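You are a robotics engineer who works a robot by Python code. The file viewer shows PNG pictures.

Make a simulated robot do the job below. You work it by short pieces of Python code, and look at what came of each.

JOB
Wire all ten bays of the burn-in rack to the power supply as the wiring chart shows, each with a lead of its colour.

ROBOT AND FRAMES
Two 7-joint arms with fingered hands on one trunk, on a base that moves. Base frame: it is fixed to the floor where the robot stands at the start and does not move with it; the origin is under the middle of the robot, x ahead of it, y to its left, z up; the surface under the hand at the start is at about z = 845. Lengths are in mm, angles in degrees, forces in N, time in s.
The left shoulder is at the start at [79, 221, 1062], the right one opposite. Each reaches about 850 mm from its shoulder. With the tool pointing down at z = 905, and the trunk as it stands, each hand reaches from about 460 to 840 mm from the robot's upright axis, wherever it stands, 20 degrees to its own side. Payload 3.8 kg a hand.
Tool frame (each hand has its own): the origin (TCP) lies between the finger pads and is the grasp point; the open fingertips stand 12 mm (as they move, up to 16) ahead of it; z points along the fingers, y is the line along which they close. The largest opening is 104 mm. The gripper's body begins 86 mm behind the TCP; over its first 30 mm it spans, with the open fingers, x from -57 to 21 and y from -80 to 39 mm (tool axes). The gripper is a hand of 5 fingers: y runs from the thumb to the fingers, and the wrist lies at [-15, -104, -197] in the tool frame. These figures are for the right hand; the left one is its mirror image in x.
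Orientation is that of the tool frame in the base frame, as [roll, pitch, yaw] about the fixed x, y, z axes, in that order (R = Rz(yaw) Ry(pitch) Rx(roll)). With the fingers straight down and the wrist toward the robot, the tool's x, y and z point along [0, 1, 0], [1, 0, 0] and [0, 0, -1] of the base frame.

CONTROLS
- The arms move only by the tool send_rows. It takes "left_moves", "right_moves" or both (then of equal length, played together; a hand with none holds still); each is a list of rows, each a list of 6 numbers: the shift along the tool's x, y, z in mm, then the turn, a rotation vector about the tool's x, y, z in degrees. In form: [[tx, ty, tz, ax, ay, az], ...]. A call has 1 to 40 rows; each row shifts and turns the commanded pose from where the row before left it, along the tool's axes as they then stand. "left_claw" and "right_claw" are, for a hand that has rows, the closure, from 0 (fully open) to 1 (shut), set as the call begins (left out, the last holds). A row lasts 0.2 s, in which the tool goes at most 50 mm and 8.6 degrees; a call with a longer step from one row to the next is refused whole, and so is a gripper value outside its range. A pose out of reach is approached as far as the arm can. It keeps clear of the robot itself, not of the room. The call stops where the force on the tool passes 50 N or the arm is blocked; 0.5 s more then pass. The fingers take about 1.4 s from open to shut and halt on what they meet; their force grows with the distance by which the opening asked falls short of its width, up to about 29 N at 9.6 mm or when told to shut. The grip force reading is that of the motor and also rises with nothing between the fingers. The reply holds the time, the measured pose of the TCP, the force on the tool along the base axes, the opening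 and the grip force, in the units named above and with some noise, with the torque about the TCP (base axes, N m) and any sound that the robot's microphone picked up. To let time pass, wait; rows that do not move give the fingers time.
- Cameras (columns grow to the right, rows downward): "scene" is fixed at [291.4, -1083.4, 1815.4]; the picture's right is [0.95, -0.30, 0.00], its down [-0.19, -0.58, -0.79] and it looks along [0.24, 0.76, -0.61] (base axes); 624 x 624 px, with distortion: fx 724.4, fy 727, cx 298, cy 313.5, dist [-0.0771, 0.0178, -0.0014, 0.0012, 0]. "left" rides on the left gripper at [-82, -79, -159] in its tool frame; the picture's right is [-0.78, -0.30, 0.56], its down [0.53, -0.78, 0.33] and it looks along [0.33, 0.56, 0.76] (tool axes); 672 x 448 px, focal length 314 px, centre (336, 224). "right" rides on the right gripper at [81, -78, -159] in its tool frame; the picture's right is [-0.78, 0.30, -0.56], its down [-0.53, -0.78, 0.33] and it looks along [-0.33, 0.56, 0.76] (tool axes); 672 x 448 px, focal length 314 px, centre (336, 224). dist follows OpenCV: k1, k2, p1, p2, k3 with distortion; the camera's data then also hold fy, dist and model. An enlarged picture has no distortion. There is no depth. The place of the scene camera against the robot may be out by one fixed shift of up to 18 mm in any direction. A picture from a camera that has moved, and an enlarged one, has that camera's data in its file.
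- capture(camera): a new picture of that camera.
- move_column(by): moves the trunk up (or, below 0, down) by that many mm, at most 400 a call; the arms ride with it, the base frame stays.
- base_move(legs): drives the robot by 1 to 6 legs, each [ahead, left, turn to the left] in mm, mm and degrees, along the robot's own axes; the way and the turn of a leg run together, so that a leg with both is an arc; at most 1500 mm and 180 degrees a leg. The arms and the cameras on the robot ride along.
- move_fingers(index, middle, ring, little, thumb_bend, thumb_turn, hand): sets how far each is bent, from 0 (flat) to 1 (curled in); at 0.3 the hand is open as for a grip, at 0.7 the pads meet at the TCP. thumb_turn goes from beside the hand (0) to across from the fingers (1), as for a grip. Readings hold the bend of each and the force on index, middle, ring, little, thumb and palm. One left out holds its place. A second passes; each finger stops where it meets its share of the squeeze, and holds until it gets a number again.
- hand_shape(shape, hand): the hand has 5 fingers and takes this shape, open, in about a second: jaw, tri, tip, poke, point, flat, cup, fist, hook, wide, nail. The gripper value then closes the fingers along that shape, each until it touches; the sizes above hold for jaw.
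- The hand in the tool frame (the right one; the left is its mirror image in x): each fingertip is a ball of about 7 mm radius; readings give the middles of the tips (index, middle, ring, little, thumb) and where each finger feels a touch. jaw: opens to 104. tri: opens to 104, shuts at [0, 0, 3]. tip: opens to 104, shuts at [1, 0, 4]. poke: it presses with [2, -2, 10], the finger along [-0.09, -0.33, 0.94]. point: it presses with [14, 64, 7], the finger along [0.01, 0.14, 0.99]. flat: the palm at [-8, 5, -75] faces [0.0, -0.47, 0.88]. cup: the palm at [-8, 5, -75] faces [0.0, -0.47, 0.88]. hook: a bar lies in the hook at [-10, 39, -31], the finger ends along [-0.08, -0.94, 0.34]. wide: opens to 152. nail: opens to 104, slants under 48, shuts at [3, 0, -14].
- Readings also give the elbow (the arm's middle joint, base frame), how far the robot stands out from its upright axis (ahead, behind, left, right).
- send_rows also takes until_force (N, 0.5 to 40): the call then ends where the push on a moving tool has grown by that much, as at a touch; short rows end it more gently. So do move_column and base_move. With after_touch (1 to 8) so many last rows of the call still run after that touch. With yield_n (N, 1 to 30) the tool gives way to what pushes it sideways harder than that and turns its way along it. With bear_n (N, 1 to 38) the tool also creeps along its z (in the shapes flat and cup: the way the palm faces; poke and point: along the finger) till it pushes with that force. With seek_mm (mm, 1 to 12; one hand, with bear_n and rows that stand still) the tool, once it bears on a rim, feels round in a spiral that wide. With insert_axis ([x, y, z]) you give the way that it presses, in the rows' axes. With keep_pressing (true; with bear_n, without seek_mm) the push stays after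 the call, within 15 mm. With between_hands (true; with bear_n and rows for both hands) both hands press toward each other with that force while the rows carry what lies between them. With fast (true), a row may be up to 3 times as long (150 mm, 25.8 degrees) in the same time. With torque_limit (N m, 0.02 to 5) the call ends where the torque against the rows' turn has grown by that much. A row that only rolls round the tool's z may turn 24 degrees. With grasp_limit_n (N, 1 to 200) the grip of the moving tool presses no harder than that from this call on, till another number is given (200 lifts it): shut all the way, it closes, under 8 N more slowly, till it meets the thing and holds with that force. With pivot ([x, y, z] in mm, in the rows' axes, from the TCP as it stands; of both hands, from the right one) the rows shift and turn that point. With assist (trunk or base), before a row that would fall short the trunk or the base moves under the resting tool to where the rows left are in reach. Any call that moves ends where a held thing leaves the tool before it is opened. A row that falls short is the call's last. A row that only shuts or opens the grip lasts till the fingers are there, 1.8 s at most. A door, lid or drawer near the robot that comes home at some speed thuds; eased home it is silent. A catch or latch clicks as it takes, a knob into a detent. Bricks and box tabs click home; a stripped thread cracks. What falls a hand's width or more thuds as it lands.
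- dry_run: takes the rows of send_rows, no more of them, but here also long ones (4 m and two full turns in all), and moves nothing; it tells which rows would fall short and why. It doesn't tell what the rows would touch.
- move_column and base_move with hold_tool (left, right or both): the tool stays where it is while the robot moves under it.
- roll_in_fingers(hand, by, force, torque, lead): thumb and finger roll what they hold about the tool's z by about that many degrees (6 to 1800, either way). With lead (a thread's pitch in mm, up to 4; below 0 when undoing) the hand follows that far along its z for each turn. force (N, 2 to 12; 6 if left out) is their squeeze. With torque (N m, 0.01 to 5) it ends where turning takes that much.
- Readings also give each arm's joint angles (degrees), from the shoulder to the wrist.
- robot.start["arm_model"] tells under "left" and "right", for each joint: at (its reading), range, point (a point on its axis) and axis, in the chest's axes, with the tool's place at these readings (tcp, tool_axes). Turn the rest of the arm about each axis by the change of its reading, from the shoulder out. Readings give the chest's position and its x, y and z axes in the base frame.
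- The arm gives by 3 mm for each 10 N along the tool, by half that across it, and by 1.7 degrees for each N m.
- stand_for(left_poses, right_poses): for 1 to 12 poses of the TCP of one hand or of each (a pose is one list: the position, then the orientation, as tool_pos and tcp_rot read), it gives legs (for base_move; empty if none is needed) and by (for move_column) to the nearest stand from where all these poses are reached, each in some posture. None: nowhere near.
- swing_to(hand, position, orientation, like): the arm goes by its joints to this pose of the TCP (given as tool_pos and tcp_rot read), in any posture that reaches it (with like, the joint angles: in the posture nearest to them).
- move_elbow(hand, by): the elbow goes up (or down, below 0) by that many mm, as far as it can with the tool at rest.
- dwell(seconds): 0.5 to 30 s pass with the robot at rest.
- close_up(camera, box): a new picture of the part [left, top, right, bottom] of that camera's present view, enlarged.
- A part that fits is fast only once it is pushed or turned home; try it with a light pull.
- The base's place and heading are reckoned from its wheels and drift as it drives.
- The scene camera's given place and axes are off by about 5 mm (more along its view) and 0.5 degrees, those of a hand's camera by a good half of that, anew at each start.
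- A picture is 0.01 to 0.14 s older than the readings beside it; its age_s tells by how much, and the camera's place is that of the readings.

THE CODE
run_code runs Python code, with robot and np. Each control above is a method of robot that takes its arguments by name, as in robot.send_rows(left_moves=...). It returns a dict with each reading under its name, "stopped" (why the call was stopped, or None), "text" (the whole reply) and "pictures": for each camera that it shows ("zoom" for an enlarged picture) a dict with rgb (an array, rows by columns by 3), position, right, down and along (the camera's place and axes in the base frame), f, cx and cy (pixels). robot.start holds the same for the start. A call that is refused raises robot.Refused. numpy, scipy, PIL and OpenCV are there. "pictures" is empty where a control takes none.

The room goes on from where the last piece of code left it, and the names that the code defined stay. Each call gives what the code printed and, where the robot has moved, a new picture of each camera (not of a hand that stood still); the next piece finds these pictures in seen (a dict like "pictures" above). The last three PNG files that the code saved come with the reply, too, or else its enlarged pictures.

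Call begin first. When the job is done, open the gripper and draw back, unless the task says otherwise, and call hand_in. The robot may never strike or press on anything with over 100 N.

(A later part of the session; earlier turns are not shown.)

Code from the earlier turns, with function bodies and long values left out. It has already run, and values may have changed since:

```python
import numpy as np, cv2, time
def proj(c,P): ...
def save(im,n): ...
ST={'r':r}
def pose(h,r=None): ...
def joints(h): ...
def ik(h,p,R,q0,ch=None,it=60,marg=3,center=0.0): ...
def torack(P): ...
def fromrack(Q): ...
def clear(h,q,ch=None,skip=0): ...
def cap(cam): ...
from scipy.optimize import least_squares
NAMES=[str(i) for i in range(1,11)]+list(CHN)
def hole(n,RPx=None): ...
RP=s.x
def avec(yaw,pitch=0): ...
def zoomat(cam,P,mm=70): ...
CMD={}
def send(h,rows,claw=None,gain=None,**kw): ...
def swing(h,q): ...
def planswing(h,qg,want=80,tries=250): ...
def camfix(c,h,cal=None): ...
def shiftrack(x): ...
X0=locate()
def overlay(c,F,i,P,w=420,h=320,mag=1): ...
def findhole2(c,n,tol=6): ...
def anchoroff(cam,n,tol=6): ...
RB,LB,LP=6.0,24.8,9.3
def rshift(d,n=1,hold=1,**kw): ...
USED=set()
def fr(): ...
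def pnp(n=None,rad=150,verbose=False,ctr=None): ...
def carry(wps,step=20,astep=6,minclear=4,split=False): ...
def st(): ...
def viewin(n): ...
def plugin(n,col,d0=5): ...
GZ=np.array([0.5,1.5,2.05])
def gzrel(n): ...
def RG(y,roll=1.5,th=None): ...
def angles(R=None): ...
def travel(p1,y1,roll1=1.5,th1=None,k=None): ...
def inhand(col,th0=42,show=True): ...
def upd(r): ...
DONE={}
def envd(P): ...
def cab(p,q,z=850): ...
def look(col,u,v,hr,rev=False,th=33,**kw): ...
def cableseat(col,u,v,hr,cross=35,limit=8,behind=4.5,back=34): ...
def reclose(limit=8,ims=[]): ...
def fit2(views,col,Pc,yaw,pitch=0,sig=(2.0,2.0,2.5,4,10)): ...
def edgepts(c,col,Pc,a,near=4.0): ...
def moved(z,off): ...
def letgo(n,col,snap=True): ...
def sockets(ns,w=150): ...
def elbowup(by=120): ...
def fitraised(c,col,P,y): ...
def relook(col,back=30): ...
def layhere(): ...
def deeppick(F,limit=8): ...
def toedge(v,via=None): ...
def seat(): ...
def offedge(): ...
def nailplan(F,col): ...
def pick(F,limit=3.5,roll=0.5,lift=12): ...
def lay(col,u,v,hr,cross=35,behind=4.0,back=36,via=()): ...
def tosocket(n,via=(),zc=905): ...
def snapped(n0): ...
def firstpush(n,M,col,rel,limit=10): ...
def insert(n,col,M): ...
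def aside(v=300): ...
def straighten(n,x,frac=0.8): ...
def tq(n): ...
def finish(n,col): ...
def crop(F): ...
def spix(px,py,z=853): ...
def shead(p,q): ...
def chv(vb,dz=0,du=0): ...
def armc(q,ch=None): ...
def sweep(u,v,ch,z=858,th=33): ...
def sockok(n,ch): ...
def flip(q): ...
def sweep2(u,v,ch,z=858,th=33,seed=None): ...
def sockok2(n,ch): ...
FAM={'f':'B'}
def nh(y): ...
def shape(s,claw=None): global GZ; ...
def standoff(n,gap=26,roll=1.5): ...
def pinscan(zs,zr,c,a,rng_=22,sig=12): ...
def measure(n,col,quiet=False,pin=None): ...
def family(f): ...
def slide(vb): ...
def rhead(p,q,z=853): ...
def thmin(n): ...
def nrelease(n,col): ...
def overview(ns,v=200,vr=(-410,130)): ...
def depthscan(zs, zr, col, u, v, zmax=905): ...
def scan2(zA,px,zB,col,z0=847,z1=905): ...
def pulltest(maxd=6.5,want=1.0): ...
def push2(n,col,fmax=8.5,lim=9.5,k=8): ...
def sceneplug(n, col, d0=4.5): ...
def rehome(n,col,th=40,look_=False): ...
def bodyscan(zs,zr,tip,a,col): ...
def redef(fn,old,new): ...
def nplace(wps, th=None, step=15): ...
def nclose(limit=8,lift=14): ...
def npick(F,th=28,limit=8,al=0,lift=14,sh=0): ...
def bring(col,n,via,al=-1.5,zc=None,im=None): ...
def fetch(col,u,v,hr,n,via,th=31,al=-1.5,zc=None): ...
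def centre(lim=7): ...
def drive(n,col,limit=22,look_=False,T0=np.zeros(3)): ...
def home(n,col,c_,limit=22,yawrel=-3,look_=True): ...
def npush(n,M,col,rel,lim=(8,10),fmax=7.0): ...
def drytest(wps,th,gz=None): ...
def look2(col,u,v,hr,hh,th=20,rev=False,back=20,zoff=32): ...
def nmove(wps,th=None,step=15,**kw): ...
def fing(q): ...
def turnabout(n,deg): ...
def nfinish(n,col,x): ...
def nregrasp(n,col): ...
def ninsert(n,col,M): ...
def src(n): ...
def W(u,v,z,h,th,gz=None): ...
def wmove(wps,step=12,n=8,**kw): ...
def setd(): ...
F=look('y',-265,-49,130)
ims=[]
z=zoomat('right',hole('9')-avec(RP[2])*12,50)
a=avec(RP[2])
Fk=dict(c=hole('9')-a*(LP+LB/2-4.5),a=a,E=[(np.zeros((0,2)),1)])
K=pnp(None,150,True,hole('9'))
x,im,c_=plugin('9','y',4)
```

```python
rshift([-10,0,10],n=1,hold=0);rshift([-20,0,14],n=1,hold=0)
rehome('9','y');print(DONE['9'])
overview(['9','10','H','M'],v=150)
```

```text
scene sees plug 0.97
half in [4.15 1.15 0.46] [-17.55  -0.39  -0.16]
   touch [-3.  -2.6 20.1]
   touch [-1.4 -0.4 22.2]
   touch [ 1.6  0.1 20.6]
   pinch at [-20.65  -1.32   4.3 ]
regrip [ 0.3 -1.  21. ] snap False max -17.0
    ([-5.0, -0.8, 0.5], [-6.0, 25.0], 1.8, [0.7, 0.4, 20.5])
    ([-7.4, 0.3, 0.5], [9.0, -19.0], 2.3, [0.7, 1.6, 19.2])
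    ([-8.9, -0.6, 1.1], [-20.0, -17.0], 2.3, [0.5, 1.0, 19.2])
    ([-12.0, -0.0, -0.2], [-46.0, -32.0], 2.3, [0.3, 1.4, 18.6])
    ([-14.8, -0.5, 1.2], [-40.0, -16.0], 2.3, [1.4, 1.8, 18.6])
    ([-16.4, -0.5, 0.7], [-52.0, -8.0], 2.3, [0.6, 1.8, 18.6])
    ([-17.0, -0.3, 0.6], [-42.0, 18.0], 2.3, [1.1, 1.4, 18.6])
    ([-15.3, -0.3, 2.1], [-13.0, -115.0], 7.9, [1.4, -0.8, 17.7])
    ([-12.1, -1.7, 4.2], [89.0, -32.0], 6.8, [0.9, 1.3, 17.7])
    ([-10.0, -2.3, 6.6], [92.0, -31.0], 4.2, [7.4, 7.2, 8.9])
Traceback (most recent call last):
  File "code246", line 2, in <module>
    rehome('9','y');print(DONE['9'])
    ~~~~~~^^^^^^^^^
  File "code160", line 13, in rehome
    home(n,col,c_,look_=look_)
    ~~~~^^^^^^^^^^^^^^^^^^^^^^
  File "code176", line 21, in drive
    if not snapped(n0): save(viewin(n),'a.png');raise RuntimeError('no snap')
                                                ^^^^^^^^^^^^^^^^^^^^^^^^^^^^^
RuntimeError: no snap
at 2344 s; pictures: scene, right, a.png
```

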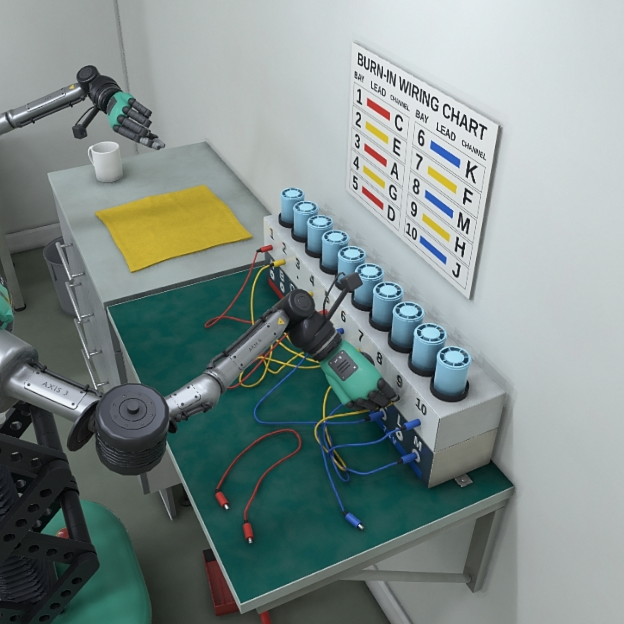

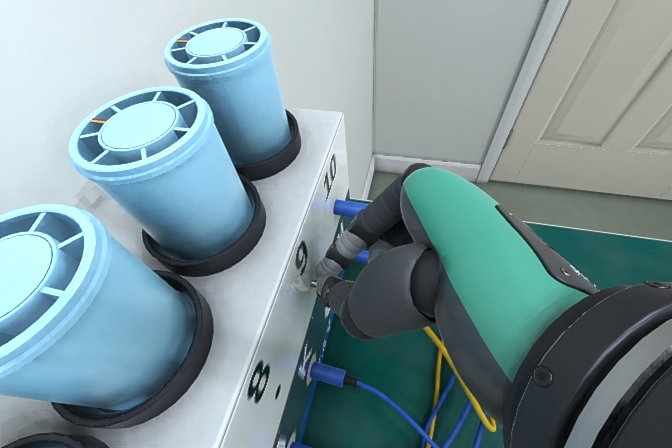

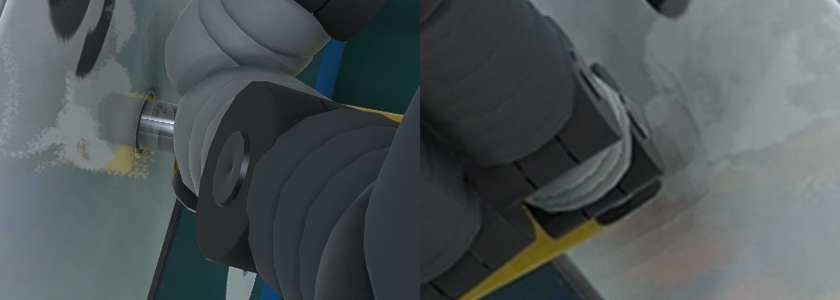

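```python
rshift([-4,0,3],n=2,hold=1,grasp_limit_n=4);st()
rshift([-4,0,3],n=1,hold=1);st()
send('right',[[0]*6]*2,claw=0.82,grasp_limit_n=4);rshift([-14,0,2],n=2,hold=2);st()
SKIP=set();K=pnp(None,150,True,hole('9'))
x,im,c_=plugin('9','y',4.5);print(x,torack(c_)-torack(hole('9')),gzrel('9'));save(np.hstack([im,viewin('9')]),'a.png')
```

```text
[-2.61 -1.48  3.  ] None [0.0, 0.0, 0.0, 0.1, 0.0, 0.1] 2.9 [2.4, 4.7, 2.7] [-0.7, -4.0, 1.3] None
[-0.21 -0.88  1.  ] None [0.0, 0.0, 0.2, 0.1, 0.1, 0.1] 0.2 [2.4, 4.9, 4.5] [0.3, -5.7, 1.0] stopped in row 2 (right hand): the held thing left the tool; the commanded pose is now the measured one
[-0.34  0.01  0.23] None [0.0, 0.0, 0.1, 0.0, 0.1, 0.0] 21.0 [-0.5, 15.3, 4.1] [0.4, -18.4, 3.2] None
pnp ['8'] [ 1.3   2.05  0.37  0.08 -0.07  0.03] res 0.06
[4.43 0.41 3.92] [-17.22  -0.14  -1.33] [-27.29   1.8   13.85]
at 2349 s; pictures: scene, right, a.png
```

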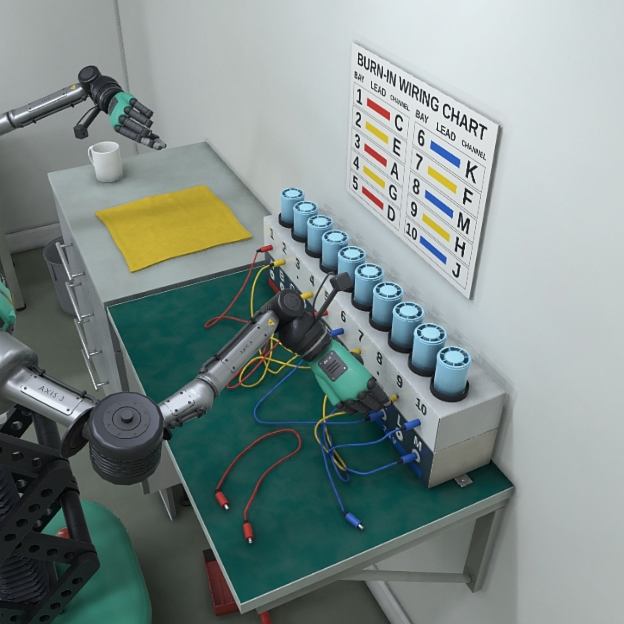

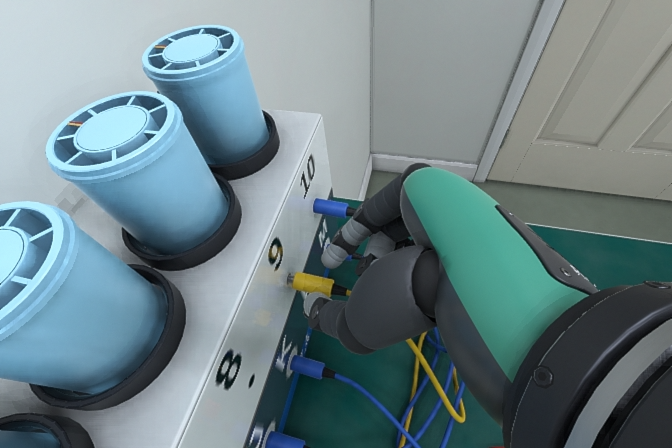

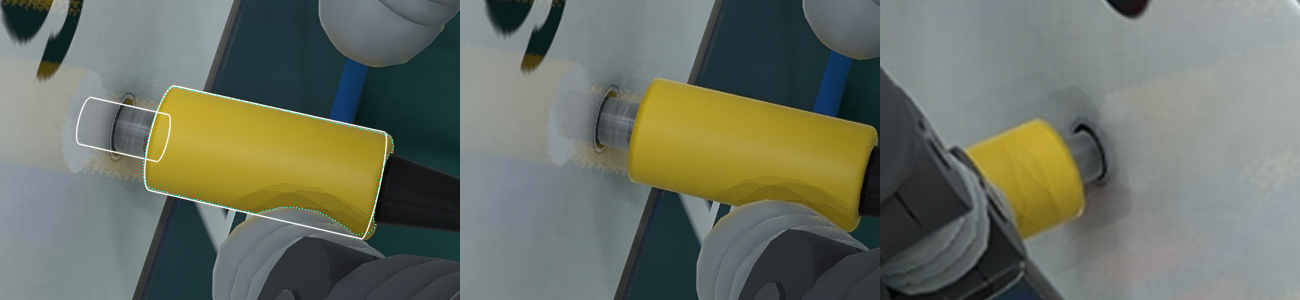

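```python
rshift([-22,0,8],n=2,hold=1)
def stereoplug(n,col,d0=4.4):
    K=pnp(None,150,True,hole(n));a=avec(RP[2]);Pc=hole(n)-a*(LP+LB/2-d0)
    zr=zoomat('right',Pc+a*4,50);zr=K['app'](zr) if K else zr
    zs=zoomat('scene',Pc,60);o2=anchoroff('scene','8' if n!='8' else 'L');zs=moved(zs,o2)
    Ff=fit2([zr,zs],col,Pc,RP[2],0,(2,2,2,6,6))
    print('centre',torack(Ff['c'])-torack(hole(n)),'tip',torack(Ff['tip'])-torack(hole(n)),'yaw',Ff['yaw']-RP[2],'pitch',Ff['pitch'],Ff['n'],o2 is not None)
    return Ff,np.hstack([overlay(zr,Ff,0,Pc+a*4,440,300),overlay(zs,Ff,1,Pc+a*3,440,300,1.8)])
Ff,im=stereoplug('9','y');save(im,'a.png');print(gzrel('9'),torack(CMD['right'][0]+CMD['right'][1]@GZ)-torack(hole('9')))
```

```text
pnp ['8', 'L'] [ 1.67  1.88  1.49  0.06 -0.05 -0.02] res 0.18
centre [-17.13  -0.23  -1.46] tip [ 4.51 -0.18  0.16] yaw 0.13220060362794328 pitch 4.292957725651206 [24.2 42.8] True
[-49.39   2.36  21.58] [-54.34   0.04  19.6 ]
at 2350 s; pictures: scene, right, a.png
```

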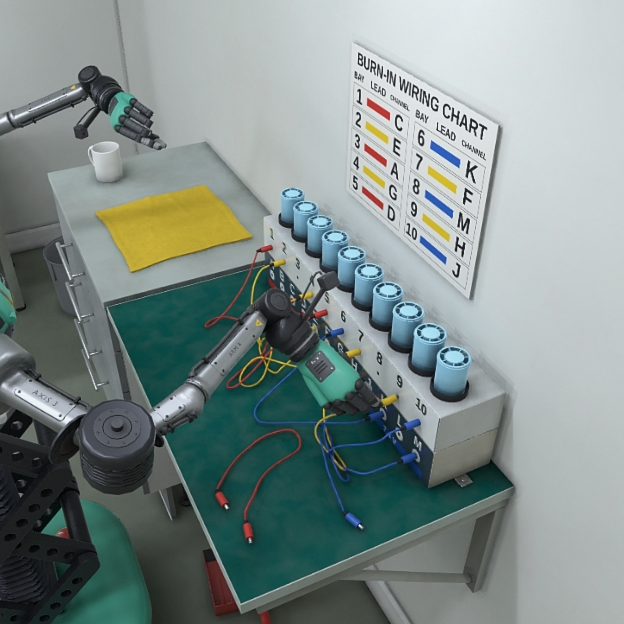

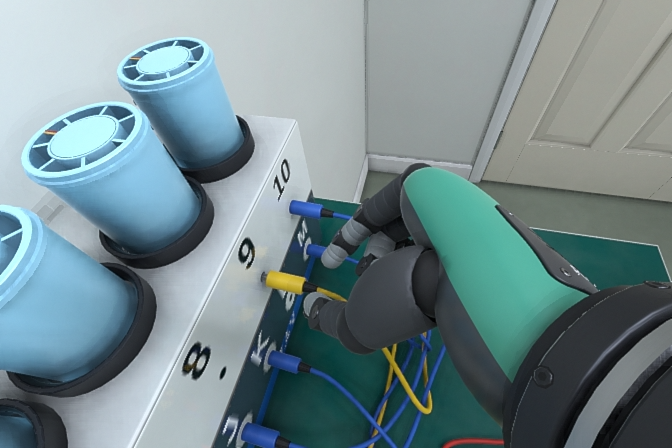

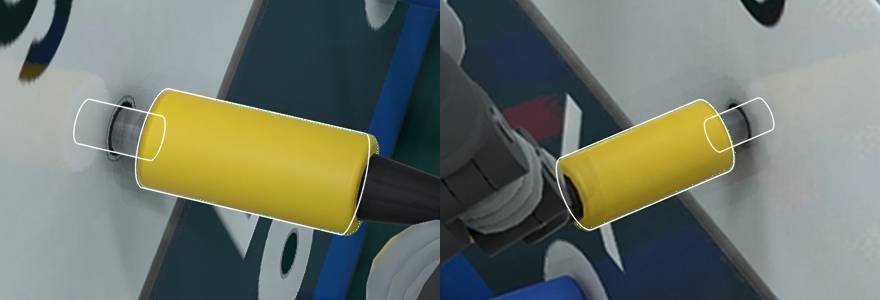

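```python
n='9';tg=np.array([-22.5,-0.2,-1.0])
g=gzrel(n);rshift([ (tg-g)[0],(tg-g)[1],(tg-g)[2]+10],n=2,hold=0);rshift([0,0,-10],n=1,hold=1)
for i in range(3):
    g=gzrel(n);print(g)
    if abs(g[0]-tg[0])<1.5 and abs(g[1]-tg[1])<0.8:break
    rshift([0.7*(tg-g)[0],0.7*(tg-g)[1],0],hold=1)
T0=tq(n);m=centre();print(m,gzrel(n),fr(),tq(n)-T0)
rshift([1.5,0,1.9-0.6*m],n=2,hold=2,grasp_limit_n=10);st();x,im,c_=plugin(n,'y',4.5);print(x,gzrel(n),tq(n)-T0);save(np.hstack([im,viewin(n)]),'a.png')
```

```text
[-23.19  -1.49  -2.78]
[-24.96   0.61  -6.59]
[-20.44  -0.81  -1.72]
   touch [-0.1  0.5 21.2]
0.21666666666666667 [-21.15  -0.34  -2.59] [0.12 0.47 0.28] [47. 46. 40.]
[-2.91  0.18 -0.34] [ 0.   1.2 21.8] [9.4, 0.0, 0.0, 0.0, 8.9, 0.1] 7.9 [0.6, 10.3, 3.8] [-0.6, -11.5, 2.1] None
[4.78 2.22 3.31] [-20.64  -0.28  -0.31] [-1. 50. 17.]
at 2356 s; pictures: scene, right, a.png
```

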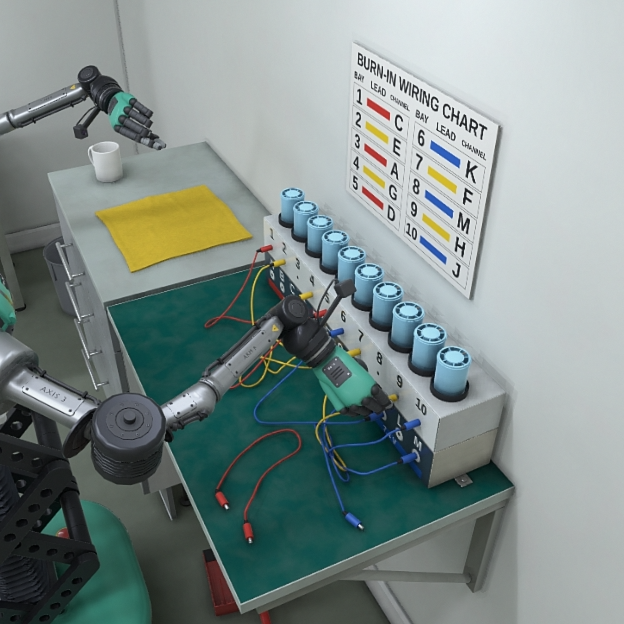

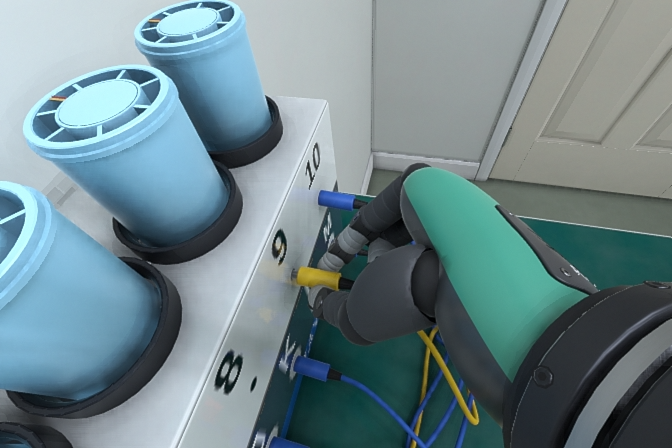

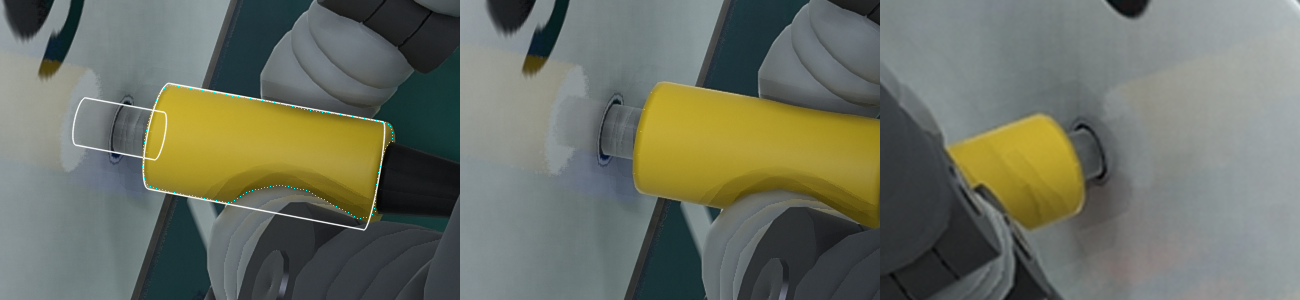

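```python
Ff,im=stereoplug('9','y',4.6);save(im,'b.png')
dz=float(np.clip(np.radians(Ff['pitch'])*22*0.7,-1.2,1.2));dv=float(np.clip(np.radians(Ff['yaw']-RP[2])*22*0.6,-1,1));print(dv,dz)
rshift([0,dv,dz],hold=1)
drive('9','y',look_=True,T0=T0*0.5);print(DONE['9'])
```

```text
pnp ['8'] [ 2.52  1.51  0.56  0.06 -0.09  0.02] res 0.07
centre [-17.01  -0.33  -0.16] tip [ 4.68  0.05 -0.04] yaw 0.996363571123414 pitch 0.311062892548016 [ 9.7 21.9] True
0.22954568819202598 0.08360770349839927
SOUND ['heard: snap']
regrip [ 0.   1.4 20.3] snap True max -9.1
    ([-5.3, -0.4, -0.4], [-52.0, -10.0], 1.7, [-0.4, 0.9, 20.3])
    ([-9.1, -1.3, -0.5], [6.0, -9.0], 1.7, [-0.3, -0.3, 20.3])
    ([-8.8, -1.1, -0.5], [4.0, -26.0], 1.7, [-0.7, -0.2, 20.3])
    ([-7.9, -0.9, -0.3], [15.0, -29.0], 1.7, [-0.5, -0.8, 20.3])
pull 2.8 then [ 9.83 -1.12  5.89]
('y', True, np.float64(9.8))
at 2366 s; pictures: scene, right, b.png
```

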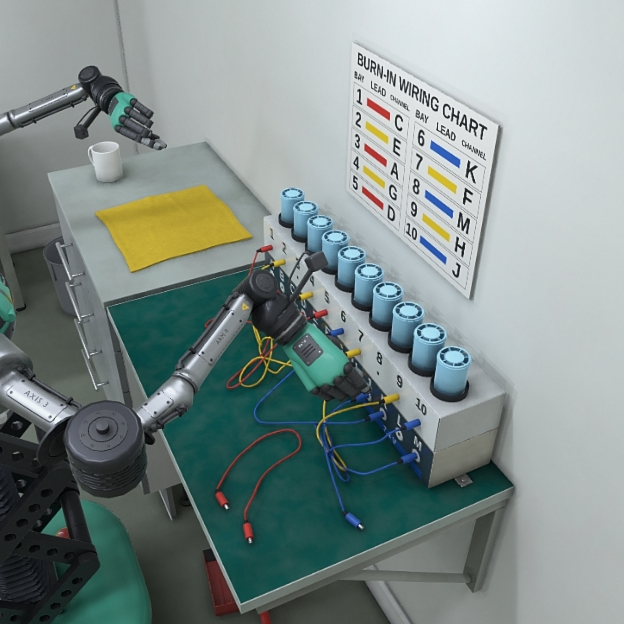

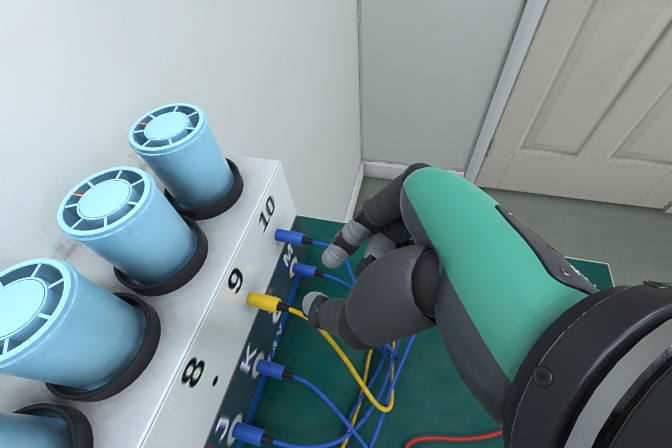

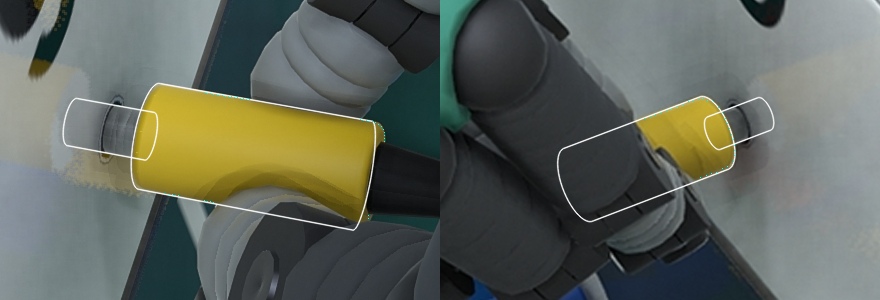

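```python
overview(['9','10','H','M'],v=150)
```

```text
at 2368 s; pictures: scene, right, a.png
```

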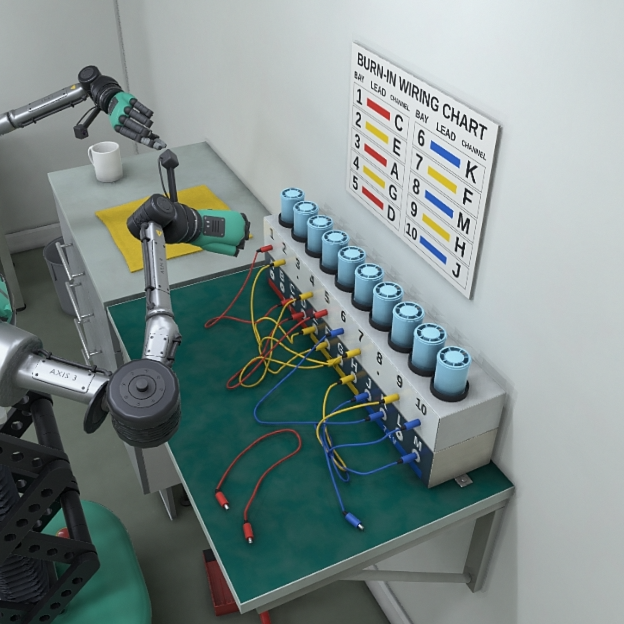

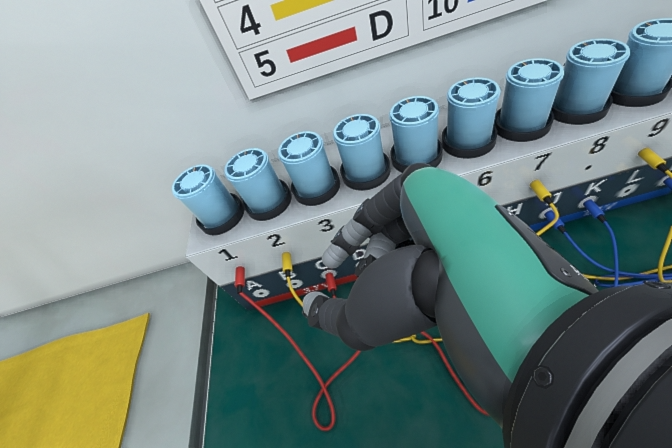

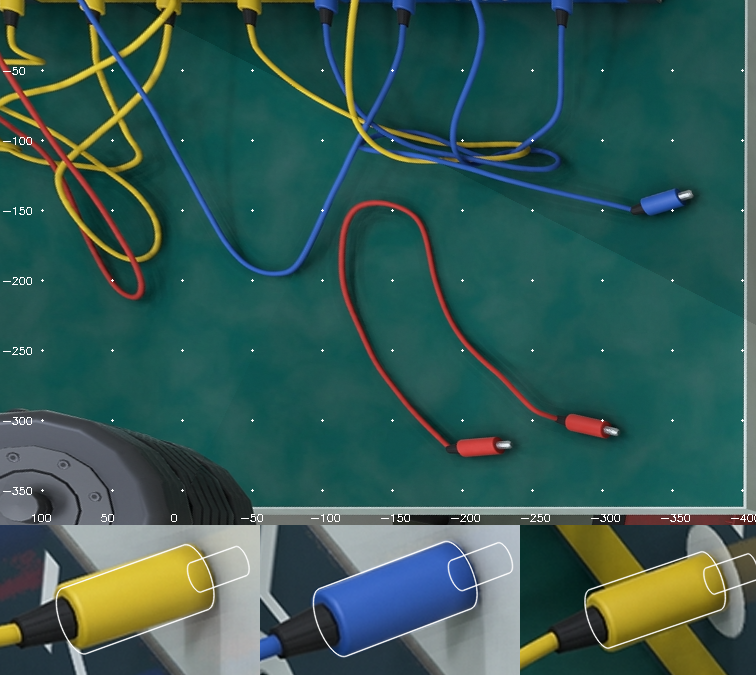

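```python
slide(90);family('B')
F=look('b',-144,-340,-75);save(crop(F),'a.png');print(joints('right'),drytest([(-144,-340,856,F['y']-RP[2])],31))
```

```text
base None [2.8, -75.1, 6.5] [-681.3    89.37    0.  ]
locate ['3', 'B'] [-6.07 -5.   -0.84  0.06] rms 0.22
[-5.23 -5.8  -0.97  0.06]
swing 94 [[86.0, 81.0, -91.0, 136.0, 22.0, 13.0, 36.0], [145.0, 95.0, -111.0, 119.0, -54.0, 70.0, 20.0], [137.0, 61.0, -125.0, 126.0, -110.0, 112.0, -4.0]]
Traceback (most recent call last):
  File "code252", line 1, in <module>
    slide(90);family('B')
              ~~~~~~^^^^^
  File "code139", line 11, in family
    if np.abs(joints('right')-q).max()>25: raise RuntimeError('posture differs')
                                           ^^^^^^^^^^^^^^^^^^^^^^^^^^^^^^^^^^^^^
RuntimeError: posture differs
at 2380 s; pictures: scene, right, left, 8718_zoom.png, 8719_zoom.png, 8720_zoom.png
```

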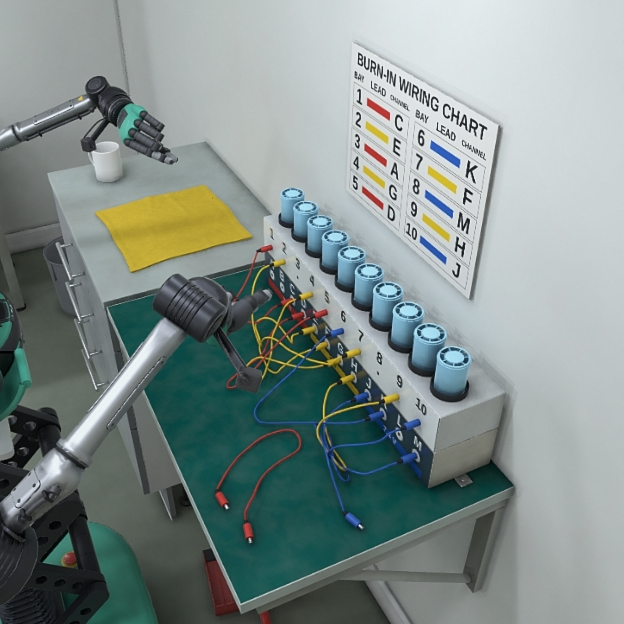

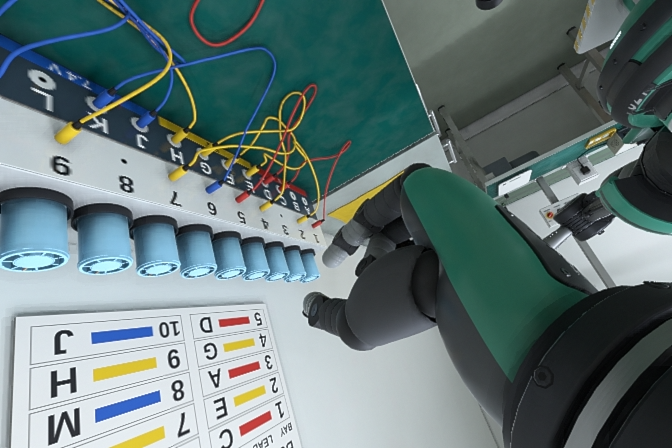

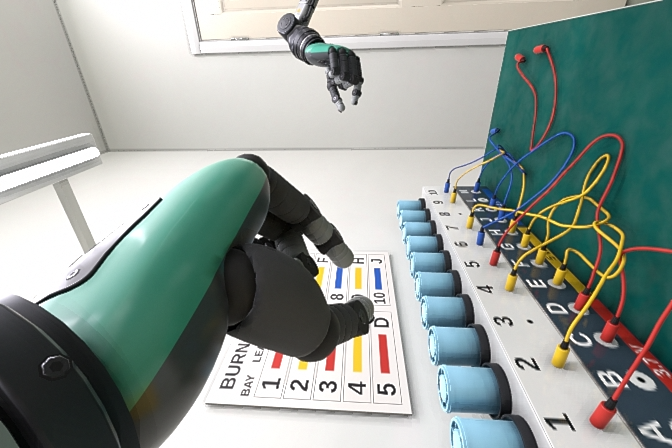

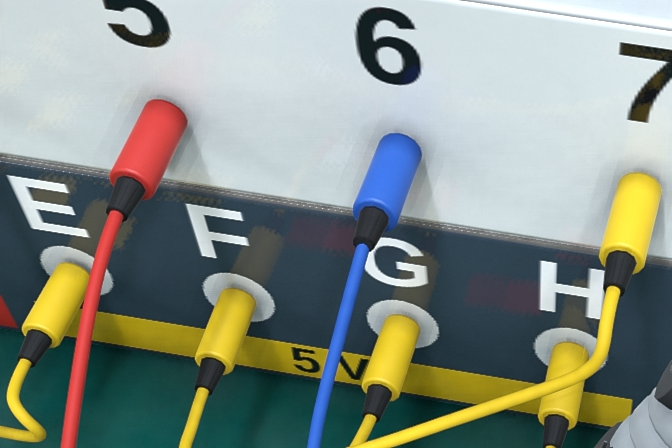

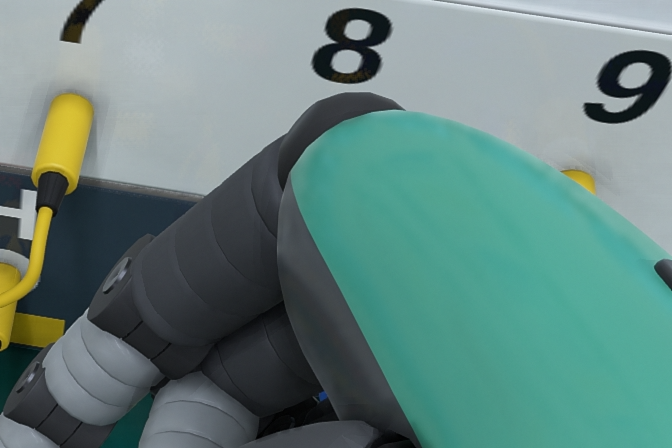

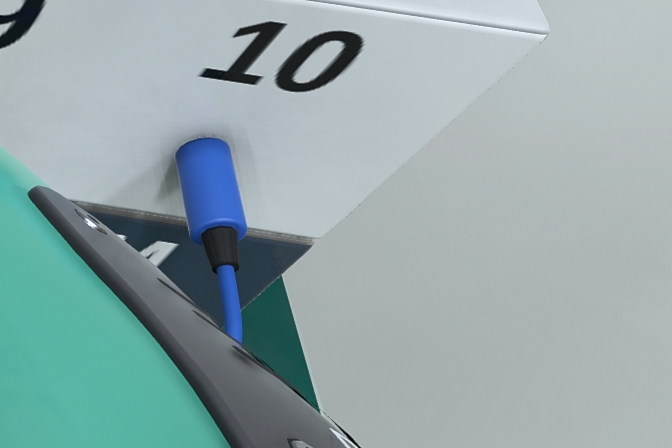

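```python
print(joints('right'),clear('right',joints('right')),torack(pose('right')[0]),ST['r']['right_elbow'],ST['r'].get('stopped'));print(ST['r']['text'][:1500])
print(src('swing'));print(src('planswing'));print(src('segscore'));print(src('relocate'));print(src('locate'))
```

```text
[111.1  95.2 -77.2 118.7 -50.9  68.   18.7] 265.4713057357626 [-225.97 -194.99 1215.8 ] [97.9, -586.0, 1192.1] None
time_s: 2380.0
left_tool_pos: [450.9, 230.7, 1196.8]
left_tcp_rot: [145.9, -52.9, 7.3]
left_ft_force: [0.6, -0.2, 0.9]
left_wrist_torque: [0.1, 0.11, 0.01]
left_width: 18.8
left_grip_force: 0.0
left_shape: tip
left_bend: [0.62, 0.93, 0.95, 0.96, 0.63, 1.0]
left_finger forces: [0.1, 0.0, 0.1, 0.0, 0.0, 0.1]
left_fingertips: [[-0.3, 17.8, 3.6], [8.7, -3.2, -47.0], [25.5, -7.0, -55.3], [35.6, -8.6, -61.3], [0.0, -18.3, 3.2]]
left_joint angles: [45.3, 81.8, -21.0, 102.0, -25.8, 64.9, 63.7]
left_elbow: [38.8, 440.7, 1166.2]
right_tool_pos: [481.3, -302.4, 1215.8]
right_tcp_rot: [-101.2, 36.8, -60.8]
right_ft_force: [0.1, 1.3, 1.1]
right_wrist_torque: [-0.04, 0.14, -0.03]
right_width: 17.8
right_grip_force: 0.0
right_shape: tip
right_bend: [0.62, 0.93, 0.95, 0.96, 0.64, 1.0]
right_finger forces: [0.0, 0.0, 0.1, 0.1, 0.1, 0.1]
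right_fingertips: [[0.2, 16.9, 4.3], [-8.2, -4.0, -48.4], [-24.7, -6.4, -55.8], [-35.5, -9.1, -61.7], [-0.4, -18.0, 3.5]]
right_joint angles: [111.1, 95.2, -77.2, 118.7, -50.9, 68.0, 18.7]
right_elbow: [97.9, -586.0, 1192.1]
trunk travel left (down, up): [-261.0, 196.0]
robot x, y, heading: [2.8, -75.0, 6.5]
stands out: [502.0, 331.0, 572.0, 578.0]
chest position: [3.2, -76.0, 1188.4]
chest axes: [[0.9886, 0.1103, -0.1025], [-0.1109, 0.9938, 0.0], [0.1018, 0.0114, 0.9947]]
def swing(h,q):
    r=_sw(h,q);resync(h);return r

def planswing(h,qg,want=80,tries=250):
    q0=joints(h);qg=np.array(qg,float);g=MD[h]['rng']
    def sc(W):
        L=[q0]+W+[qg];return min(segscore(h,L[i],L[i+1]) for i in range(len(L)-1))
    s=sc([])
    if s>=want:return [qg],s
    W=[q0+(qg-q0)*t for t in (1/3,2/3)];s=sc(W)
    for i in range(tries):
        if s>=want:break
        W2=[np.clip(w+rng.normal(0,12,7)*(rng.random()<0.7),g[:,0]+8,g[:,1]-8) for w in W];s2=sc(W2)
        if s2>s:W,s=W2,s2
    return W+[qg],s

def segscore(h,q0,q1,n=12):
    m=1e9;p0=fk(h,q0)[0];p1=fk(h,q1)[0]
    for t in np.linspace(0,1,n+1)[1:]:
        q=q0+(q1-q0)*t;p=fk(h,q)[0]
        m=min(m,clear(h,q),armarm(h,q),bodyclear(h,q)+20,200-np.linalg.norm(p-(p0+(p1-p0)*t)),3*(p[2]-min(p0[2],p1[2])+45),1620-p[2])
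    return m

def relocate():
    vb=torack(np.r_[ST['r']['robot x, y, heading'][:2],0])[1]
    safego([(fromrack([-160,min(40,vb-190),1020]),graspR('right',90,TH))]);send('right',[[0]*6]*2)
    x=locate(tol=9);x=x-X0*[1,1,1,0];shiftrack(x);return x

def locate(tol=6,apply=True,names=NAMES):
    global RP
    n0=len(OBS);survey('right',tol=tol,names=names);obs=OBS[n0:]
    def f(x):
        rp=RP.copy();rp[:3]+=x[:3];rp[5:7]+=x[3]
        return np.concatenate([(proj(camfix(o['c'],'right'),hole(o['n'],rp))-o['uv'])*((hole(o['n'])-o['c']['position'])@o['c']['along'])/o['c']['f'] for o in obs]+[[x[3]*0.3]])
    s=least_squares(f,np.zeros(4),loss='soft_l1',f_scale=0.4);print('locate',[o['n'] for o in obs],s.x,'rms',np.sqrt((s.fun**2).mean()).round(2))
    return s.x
at 2380 s; pictures: none, as the robot has not moved
```

```python
vb=torack(np.r_[ST['r']['robot x, y, heading'][:2],0])[1];pg=fromrack([-230,vb-340,1080])
qg,e=ik('right',pg,RG(RP[2]-20,1.0,33),[104,42,-121,100,-106,100,10],it=80,marg=3,center=0.15)
Wq,s=planswing('right',qg,want=90,tries=400);print(e,round(s),np.round(Wq).tolist())
assert s>=70 and e<2
for q in Wq:
    swing('right',q);print(joints('right'))
    if np.abs(joints('right')-q).max()>40: raise RuntimeError('posture differs')
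FAM['f']='B';print(angles())
```

```text
0.0002682950321592262 127 [[120.0, 84.0, -93.0, 121.0, -70.0, 83.0, 11.0], [129.0, 72.0, -110.0, 124.0, -90.0, 97.0, 3.0], [138.0, 61.0, -126.0, 126.0, -109.0, 112.0, -5.0]]
[106.3  83.6 -79.6 121.4 -71.6  83.5  11.1]
[ 128.5   72.5 -109.6  123.7  -90.1   96.8    2.8]
[ 137.9   61.  -124.6  126.6 -108.7  112.7   -4.9]
(np.float64(-13.6333046516977), np.float64(33.20783808619478), np.float64(1.1714350823362032))
at 2384 s; pictures: scene, right, left
```

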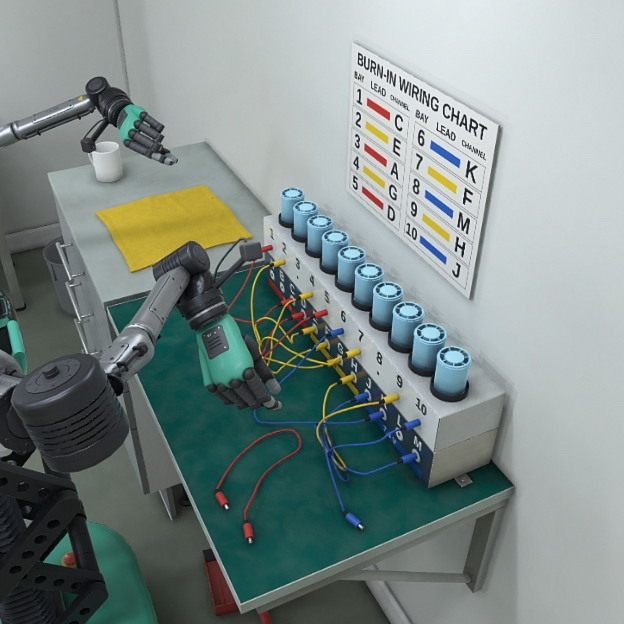

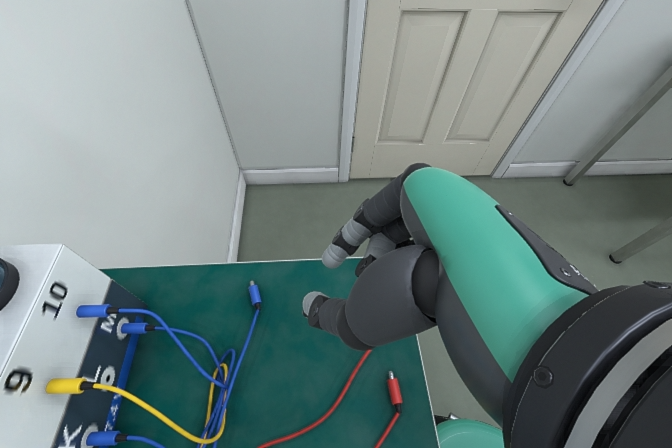

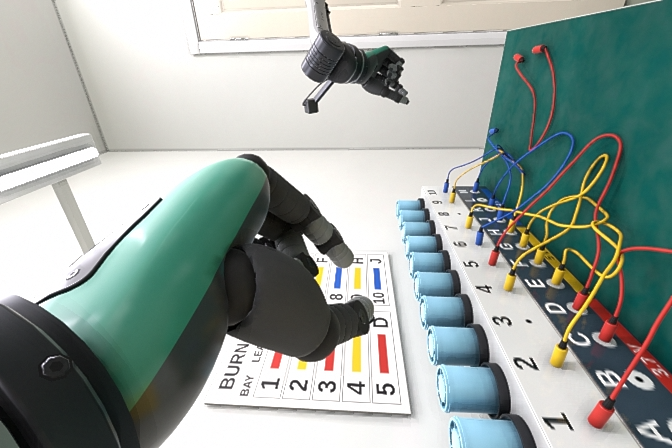

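```python
carry([W(-75,-175,990,-2,33)],step=30);send('right',[[0]*6]*2)
K=pnp('8',150,True);print(joints('right'))
print(drytest([(-60,-163,970,-2),(-15,-163,966,-2)],29),drytest([(-60,-163,970,-2),(-15,-163,970,-2)],19))
F=look('b',-144,-340,-75);save(crop(F),'a.png');print(joints('right'),drytest([(-144,-340,856,F['y']-RP[2])],31))
```

```text
[ 118.6   36.8 -125.2   98.3 -118.2   87.6  -13.4]
(True, 'every row is in reach\nright fingertips at the last pose, as now bent (base frame): [[696.0, -267.0, 949.0], [662.0, -248.0, 991.0], [643.0, -247.0, 98') (True, 'every row is in reach\nright fingertips at the last pose, as now bent (base frame): [[693.0, -267.0, 952.0], [667.0, -248.0, 999.0], [648.0, -246.0, 10')
look [-137.05 -340.75  853.  ] hand heading -72.3 inl 0.92
nails: along 0 open 20 shift 0 clear 20 between 0 raised 0.0
[  95.2   29.9 -120.3   56.9  -93.9  107.1   21.5] (True, 'every row is in reach\nright fingertips at the last pose, as now bent (base frame): [[565.0, -452.0, 839.0], [570.0, -412.0, 879.0], [566.0, -394.0, 87')
at 2390 s; pictures: scene, right, a.png
```

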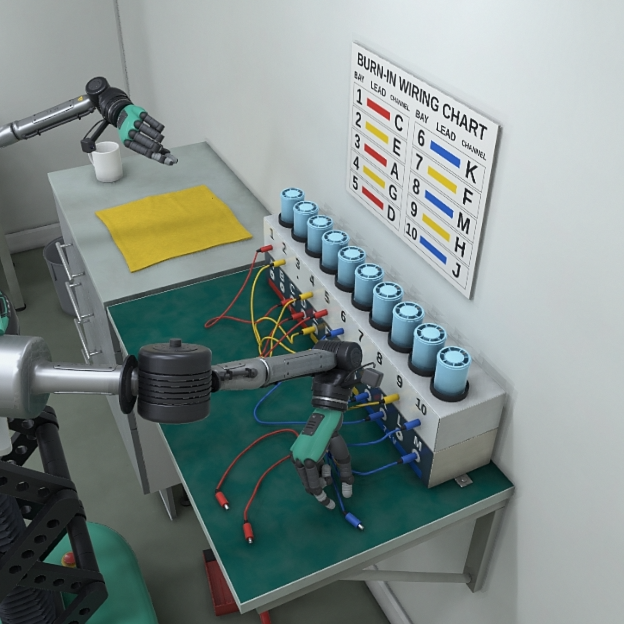

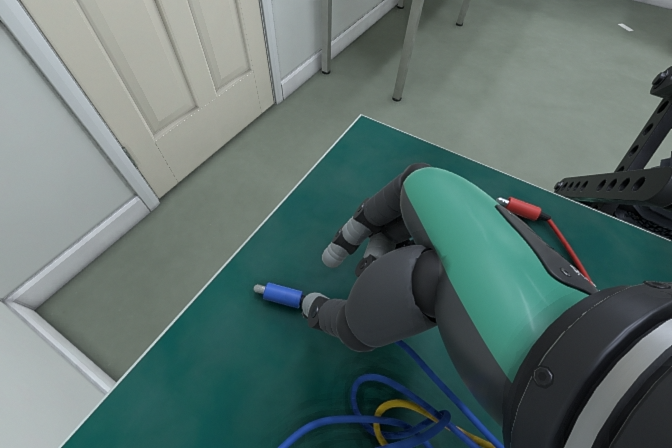

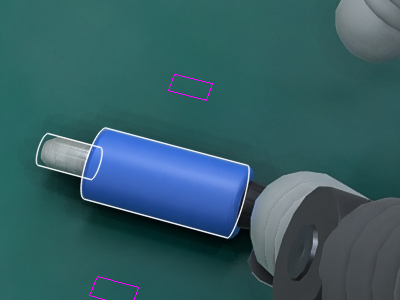

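```python
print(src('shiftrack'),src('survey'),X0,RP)
carry([(CMD['right'][0]+[0,0,60],CMD['right'][1]),W(-150,-200,1010,-5,45)],step=40,astep=8);send('right',[[0]*6]*2)
ims=[]
for k in ['8','L','3','B']:
    z=zoomat('right',hole(k),60);im=z['rgb'].copy();uv=proj(z,hole(k));cv2.circle(im,(int(uv[0]),int(uv[1])),6,(255,0,255),2);ims.append(cv2.resize(im,(336,224)));print(k,findhole2(z,k,14))
save(np.hstack(ims),'a.png')
```

```text
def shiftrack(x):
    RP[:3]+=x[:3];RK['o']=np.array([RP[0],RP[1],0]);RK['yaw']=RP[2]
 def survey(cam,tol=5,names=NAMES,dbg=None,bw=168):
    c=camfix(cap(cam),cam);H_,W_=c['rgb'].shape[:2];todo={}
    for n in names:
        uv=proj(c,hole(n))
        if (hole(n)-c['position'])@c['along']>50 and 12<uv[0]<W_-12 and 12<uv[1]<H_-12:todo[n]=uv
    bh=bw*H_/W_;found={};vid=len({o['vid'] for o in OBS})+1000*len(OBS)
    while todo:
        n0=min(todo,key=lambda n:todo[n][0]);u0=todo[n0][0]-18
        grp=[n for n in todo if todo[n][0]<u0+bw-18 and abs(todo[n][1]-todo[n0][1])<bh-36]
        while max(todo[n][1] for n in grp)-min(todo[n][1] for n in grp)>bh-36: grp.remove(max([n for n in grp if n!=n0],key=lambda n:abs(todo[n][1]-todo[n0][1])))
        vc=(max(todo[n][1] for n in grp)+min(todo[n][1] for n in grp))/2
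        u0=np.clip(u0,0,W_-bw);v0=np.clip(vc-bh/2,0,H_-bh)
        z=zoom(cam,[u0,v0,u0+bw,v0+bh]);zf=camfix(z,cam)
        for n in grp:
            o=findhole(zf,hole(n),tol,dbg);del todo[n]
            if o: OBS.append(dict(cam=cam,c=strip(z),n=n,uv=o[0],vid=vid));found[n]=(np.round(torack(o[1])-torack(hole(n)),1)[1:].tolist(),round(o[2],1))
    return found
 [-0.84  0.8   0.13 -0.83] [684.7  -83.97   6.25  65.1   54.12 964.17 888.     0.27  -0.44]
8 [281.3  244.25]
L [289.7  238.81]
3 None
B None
at 2393 s; pictures: scene, right, a.png
```

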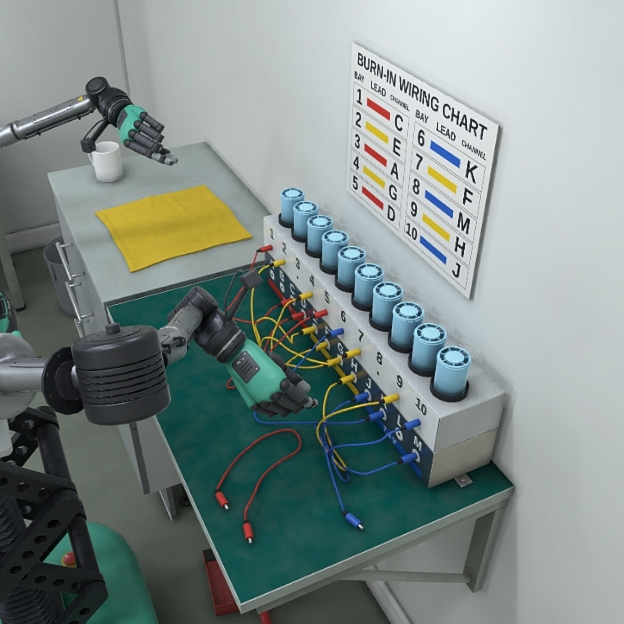

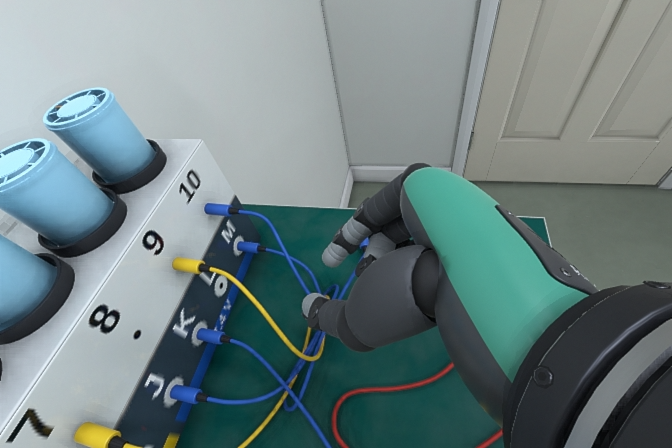

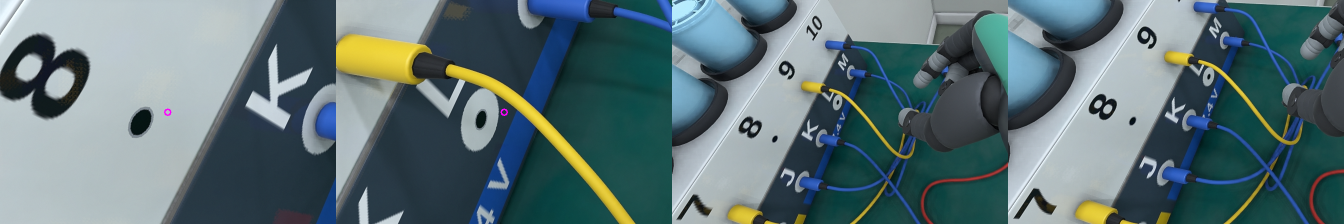

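```python
HO=[]
def collect(tol=13):
    c0=camfix(cap('right'),'right');got=[]
    for k in NAMES:
        if k in USED:continue
        uv=proj(c0,hole(k))
        if (hole(k)-c0['position'])@c0['along']<30 or not(20<uv[0]<652 and 20<uv[1]<428):continue
        z=zoomat('right',hole(k),70);p=findhole2(z,k,tol)
        if p is not None: HO.append((k,{q:z[q] for q in z if q!='rgb'},p));got.append(k)
    print('holes',got)
def refit(yaw0=None,apply=True):
    def f(x):
        rp=RP.copy();rp[:3]+=x[:3];rp[5:7]+=x[3]
        return np.concatenate([(proj(z,hole(k,rp))-p)*((hole(k)-z['position'])@z['along'])/z['f'] for k,z,p in HO]+[[x[3]*0.5]])
    s=least_squares(f,np.zeros(4),loss='soft_l1',f_scale=1.0);print('refit',s.x,[(HO[i][0],np.round(s.fun[2*i:2*i+2],1).tolist()) for i in range(len(HO))])
    if apply:shiftrack(s.x)
collect()
carry(travel(fromrack([-160,-170,1030]),RP[2]+35,1.0,48),step=40,astep=8);send('right',[[0]*6]*2);collect()
try:
    carry(travel(fromrack([-150,-70,1040]),RP[2]+50,1.0,55),step=40,astep=8);send('right',[[0]*6]*2);collect()
except Exception as e:print(e)
refit(apply=False)
```

```text
holes ['8', 'L']
holes ['8', 'L']
holes ['3', '8', 'A', 'B']
refit [ 3.58  5.5   0.94 -0.57] [('8', [-0.7, 1.5]), ('L', [-0.2, 1.1]), ('8', [1.3, -0.9]), ('L', [0.8, -0.2]), ('3', [0.1, -0.2]), ('8', [0.7, 0.0]), ('A', [-0.2, -0.0]), ('B', [-0.2, 0.1])]
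at 2398 s; pictures: scene, right, 8781_zoom.png, 8783_zoom.png, 8785_zoom.png
```

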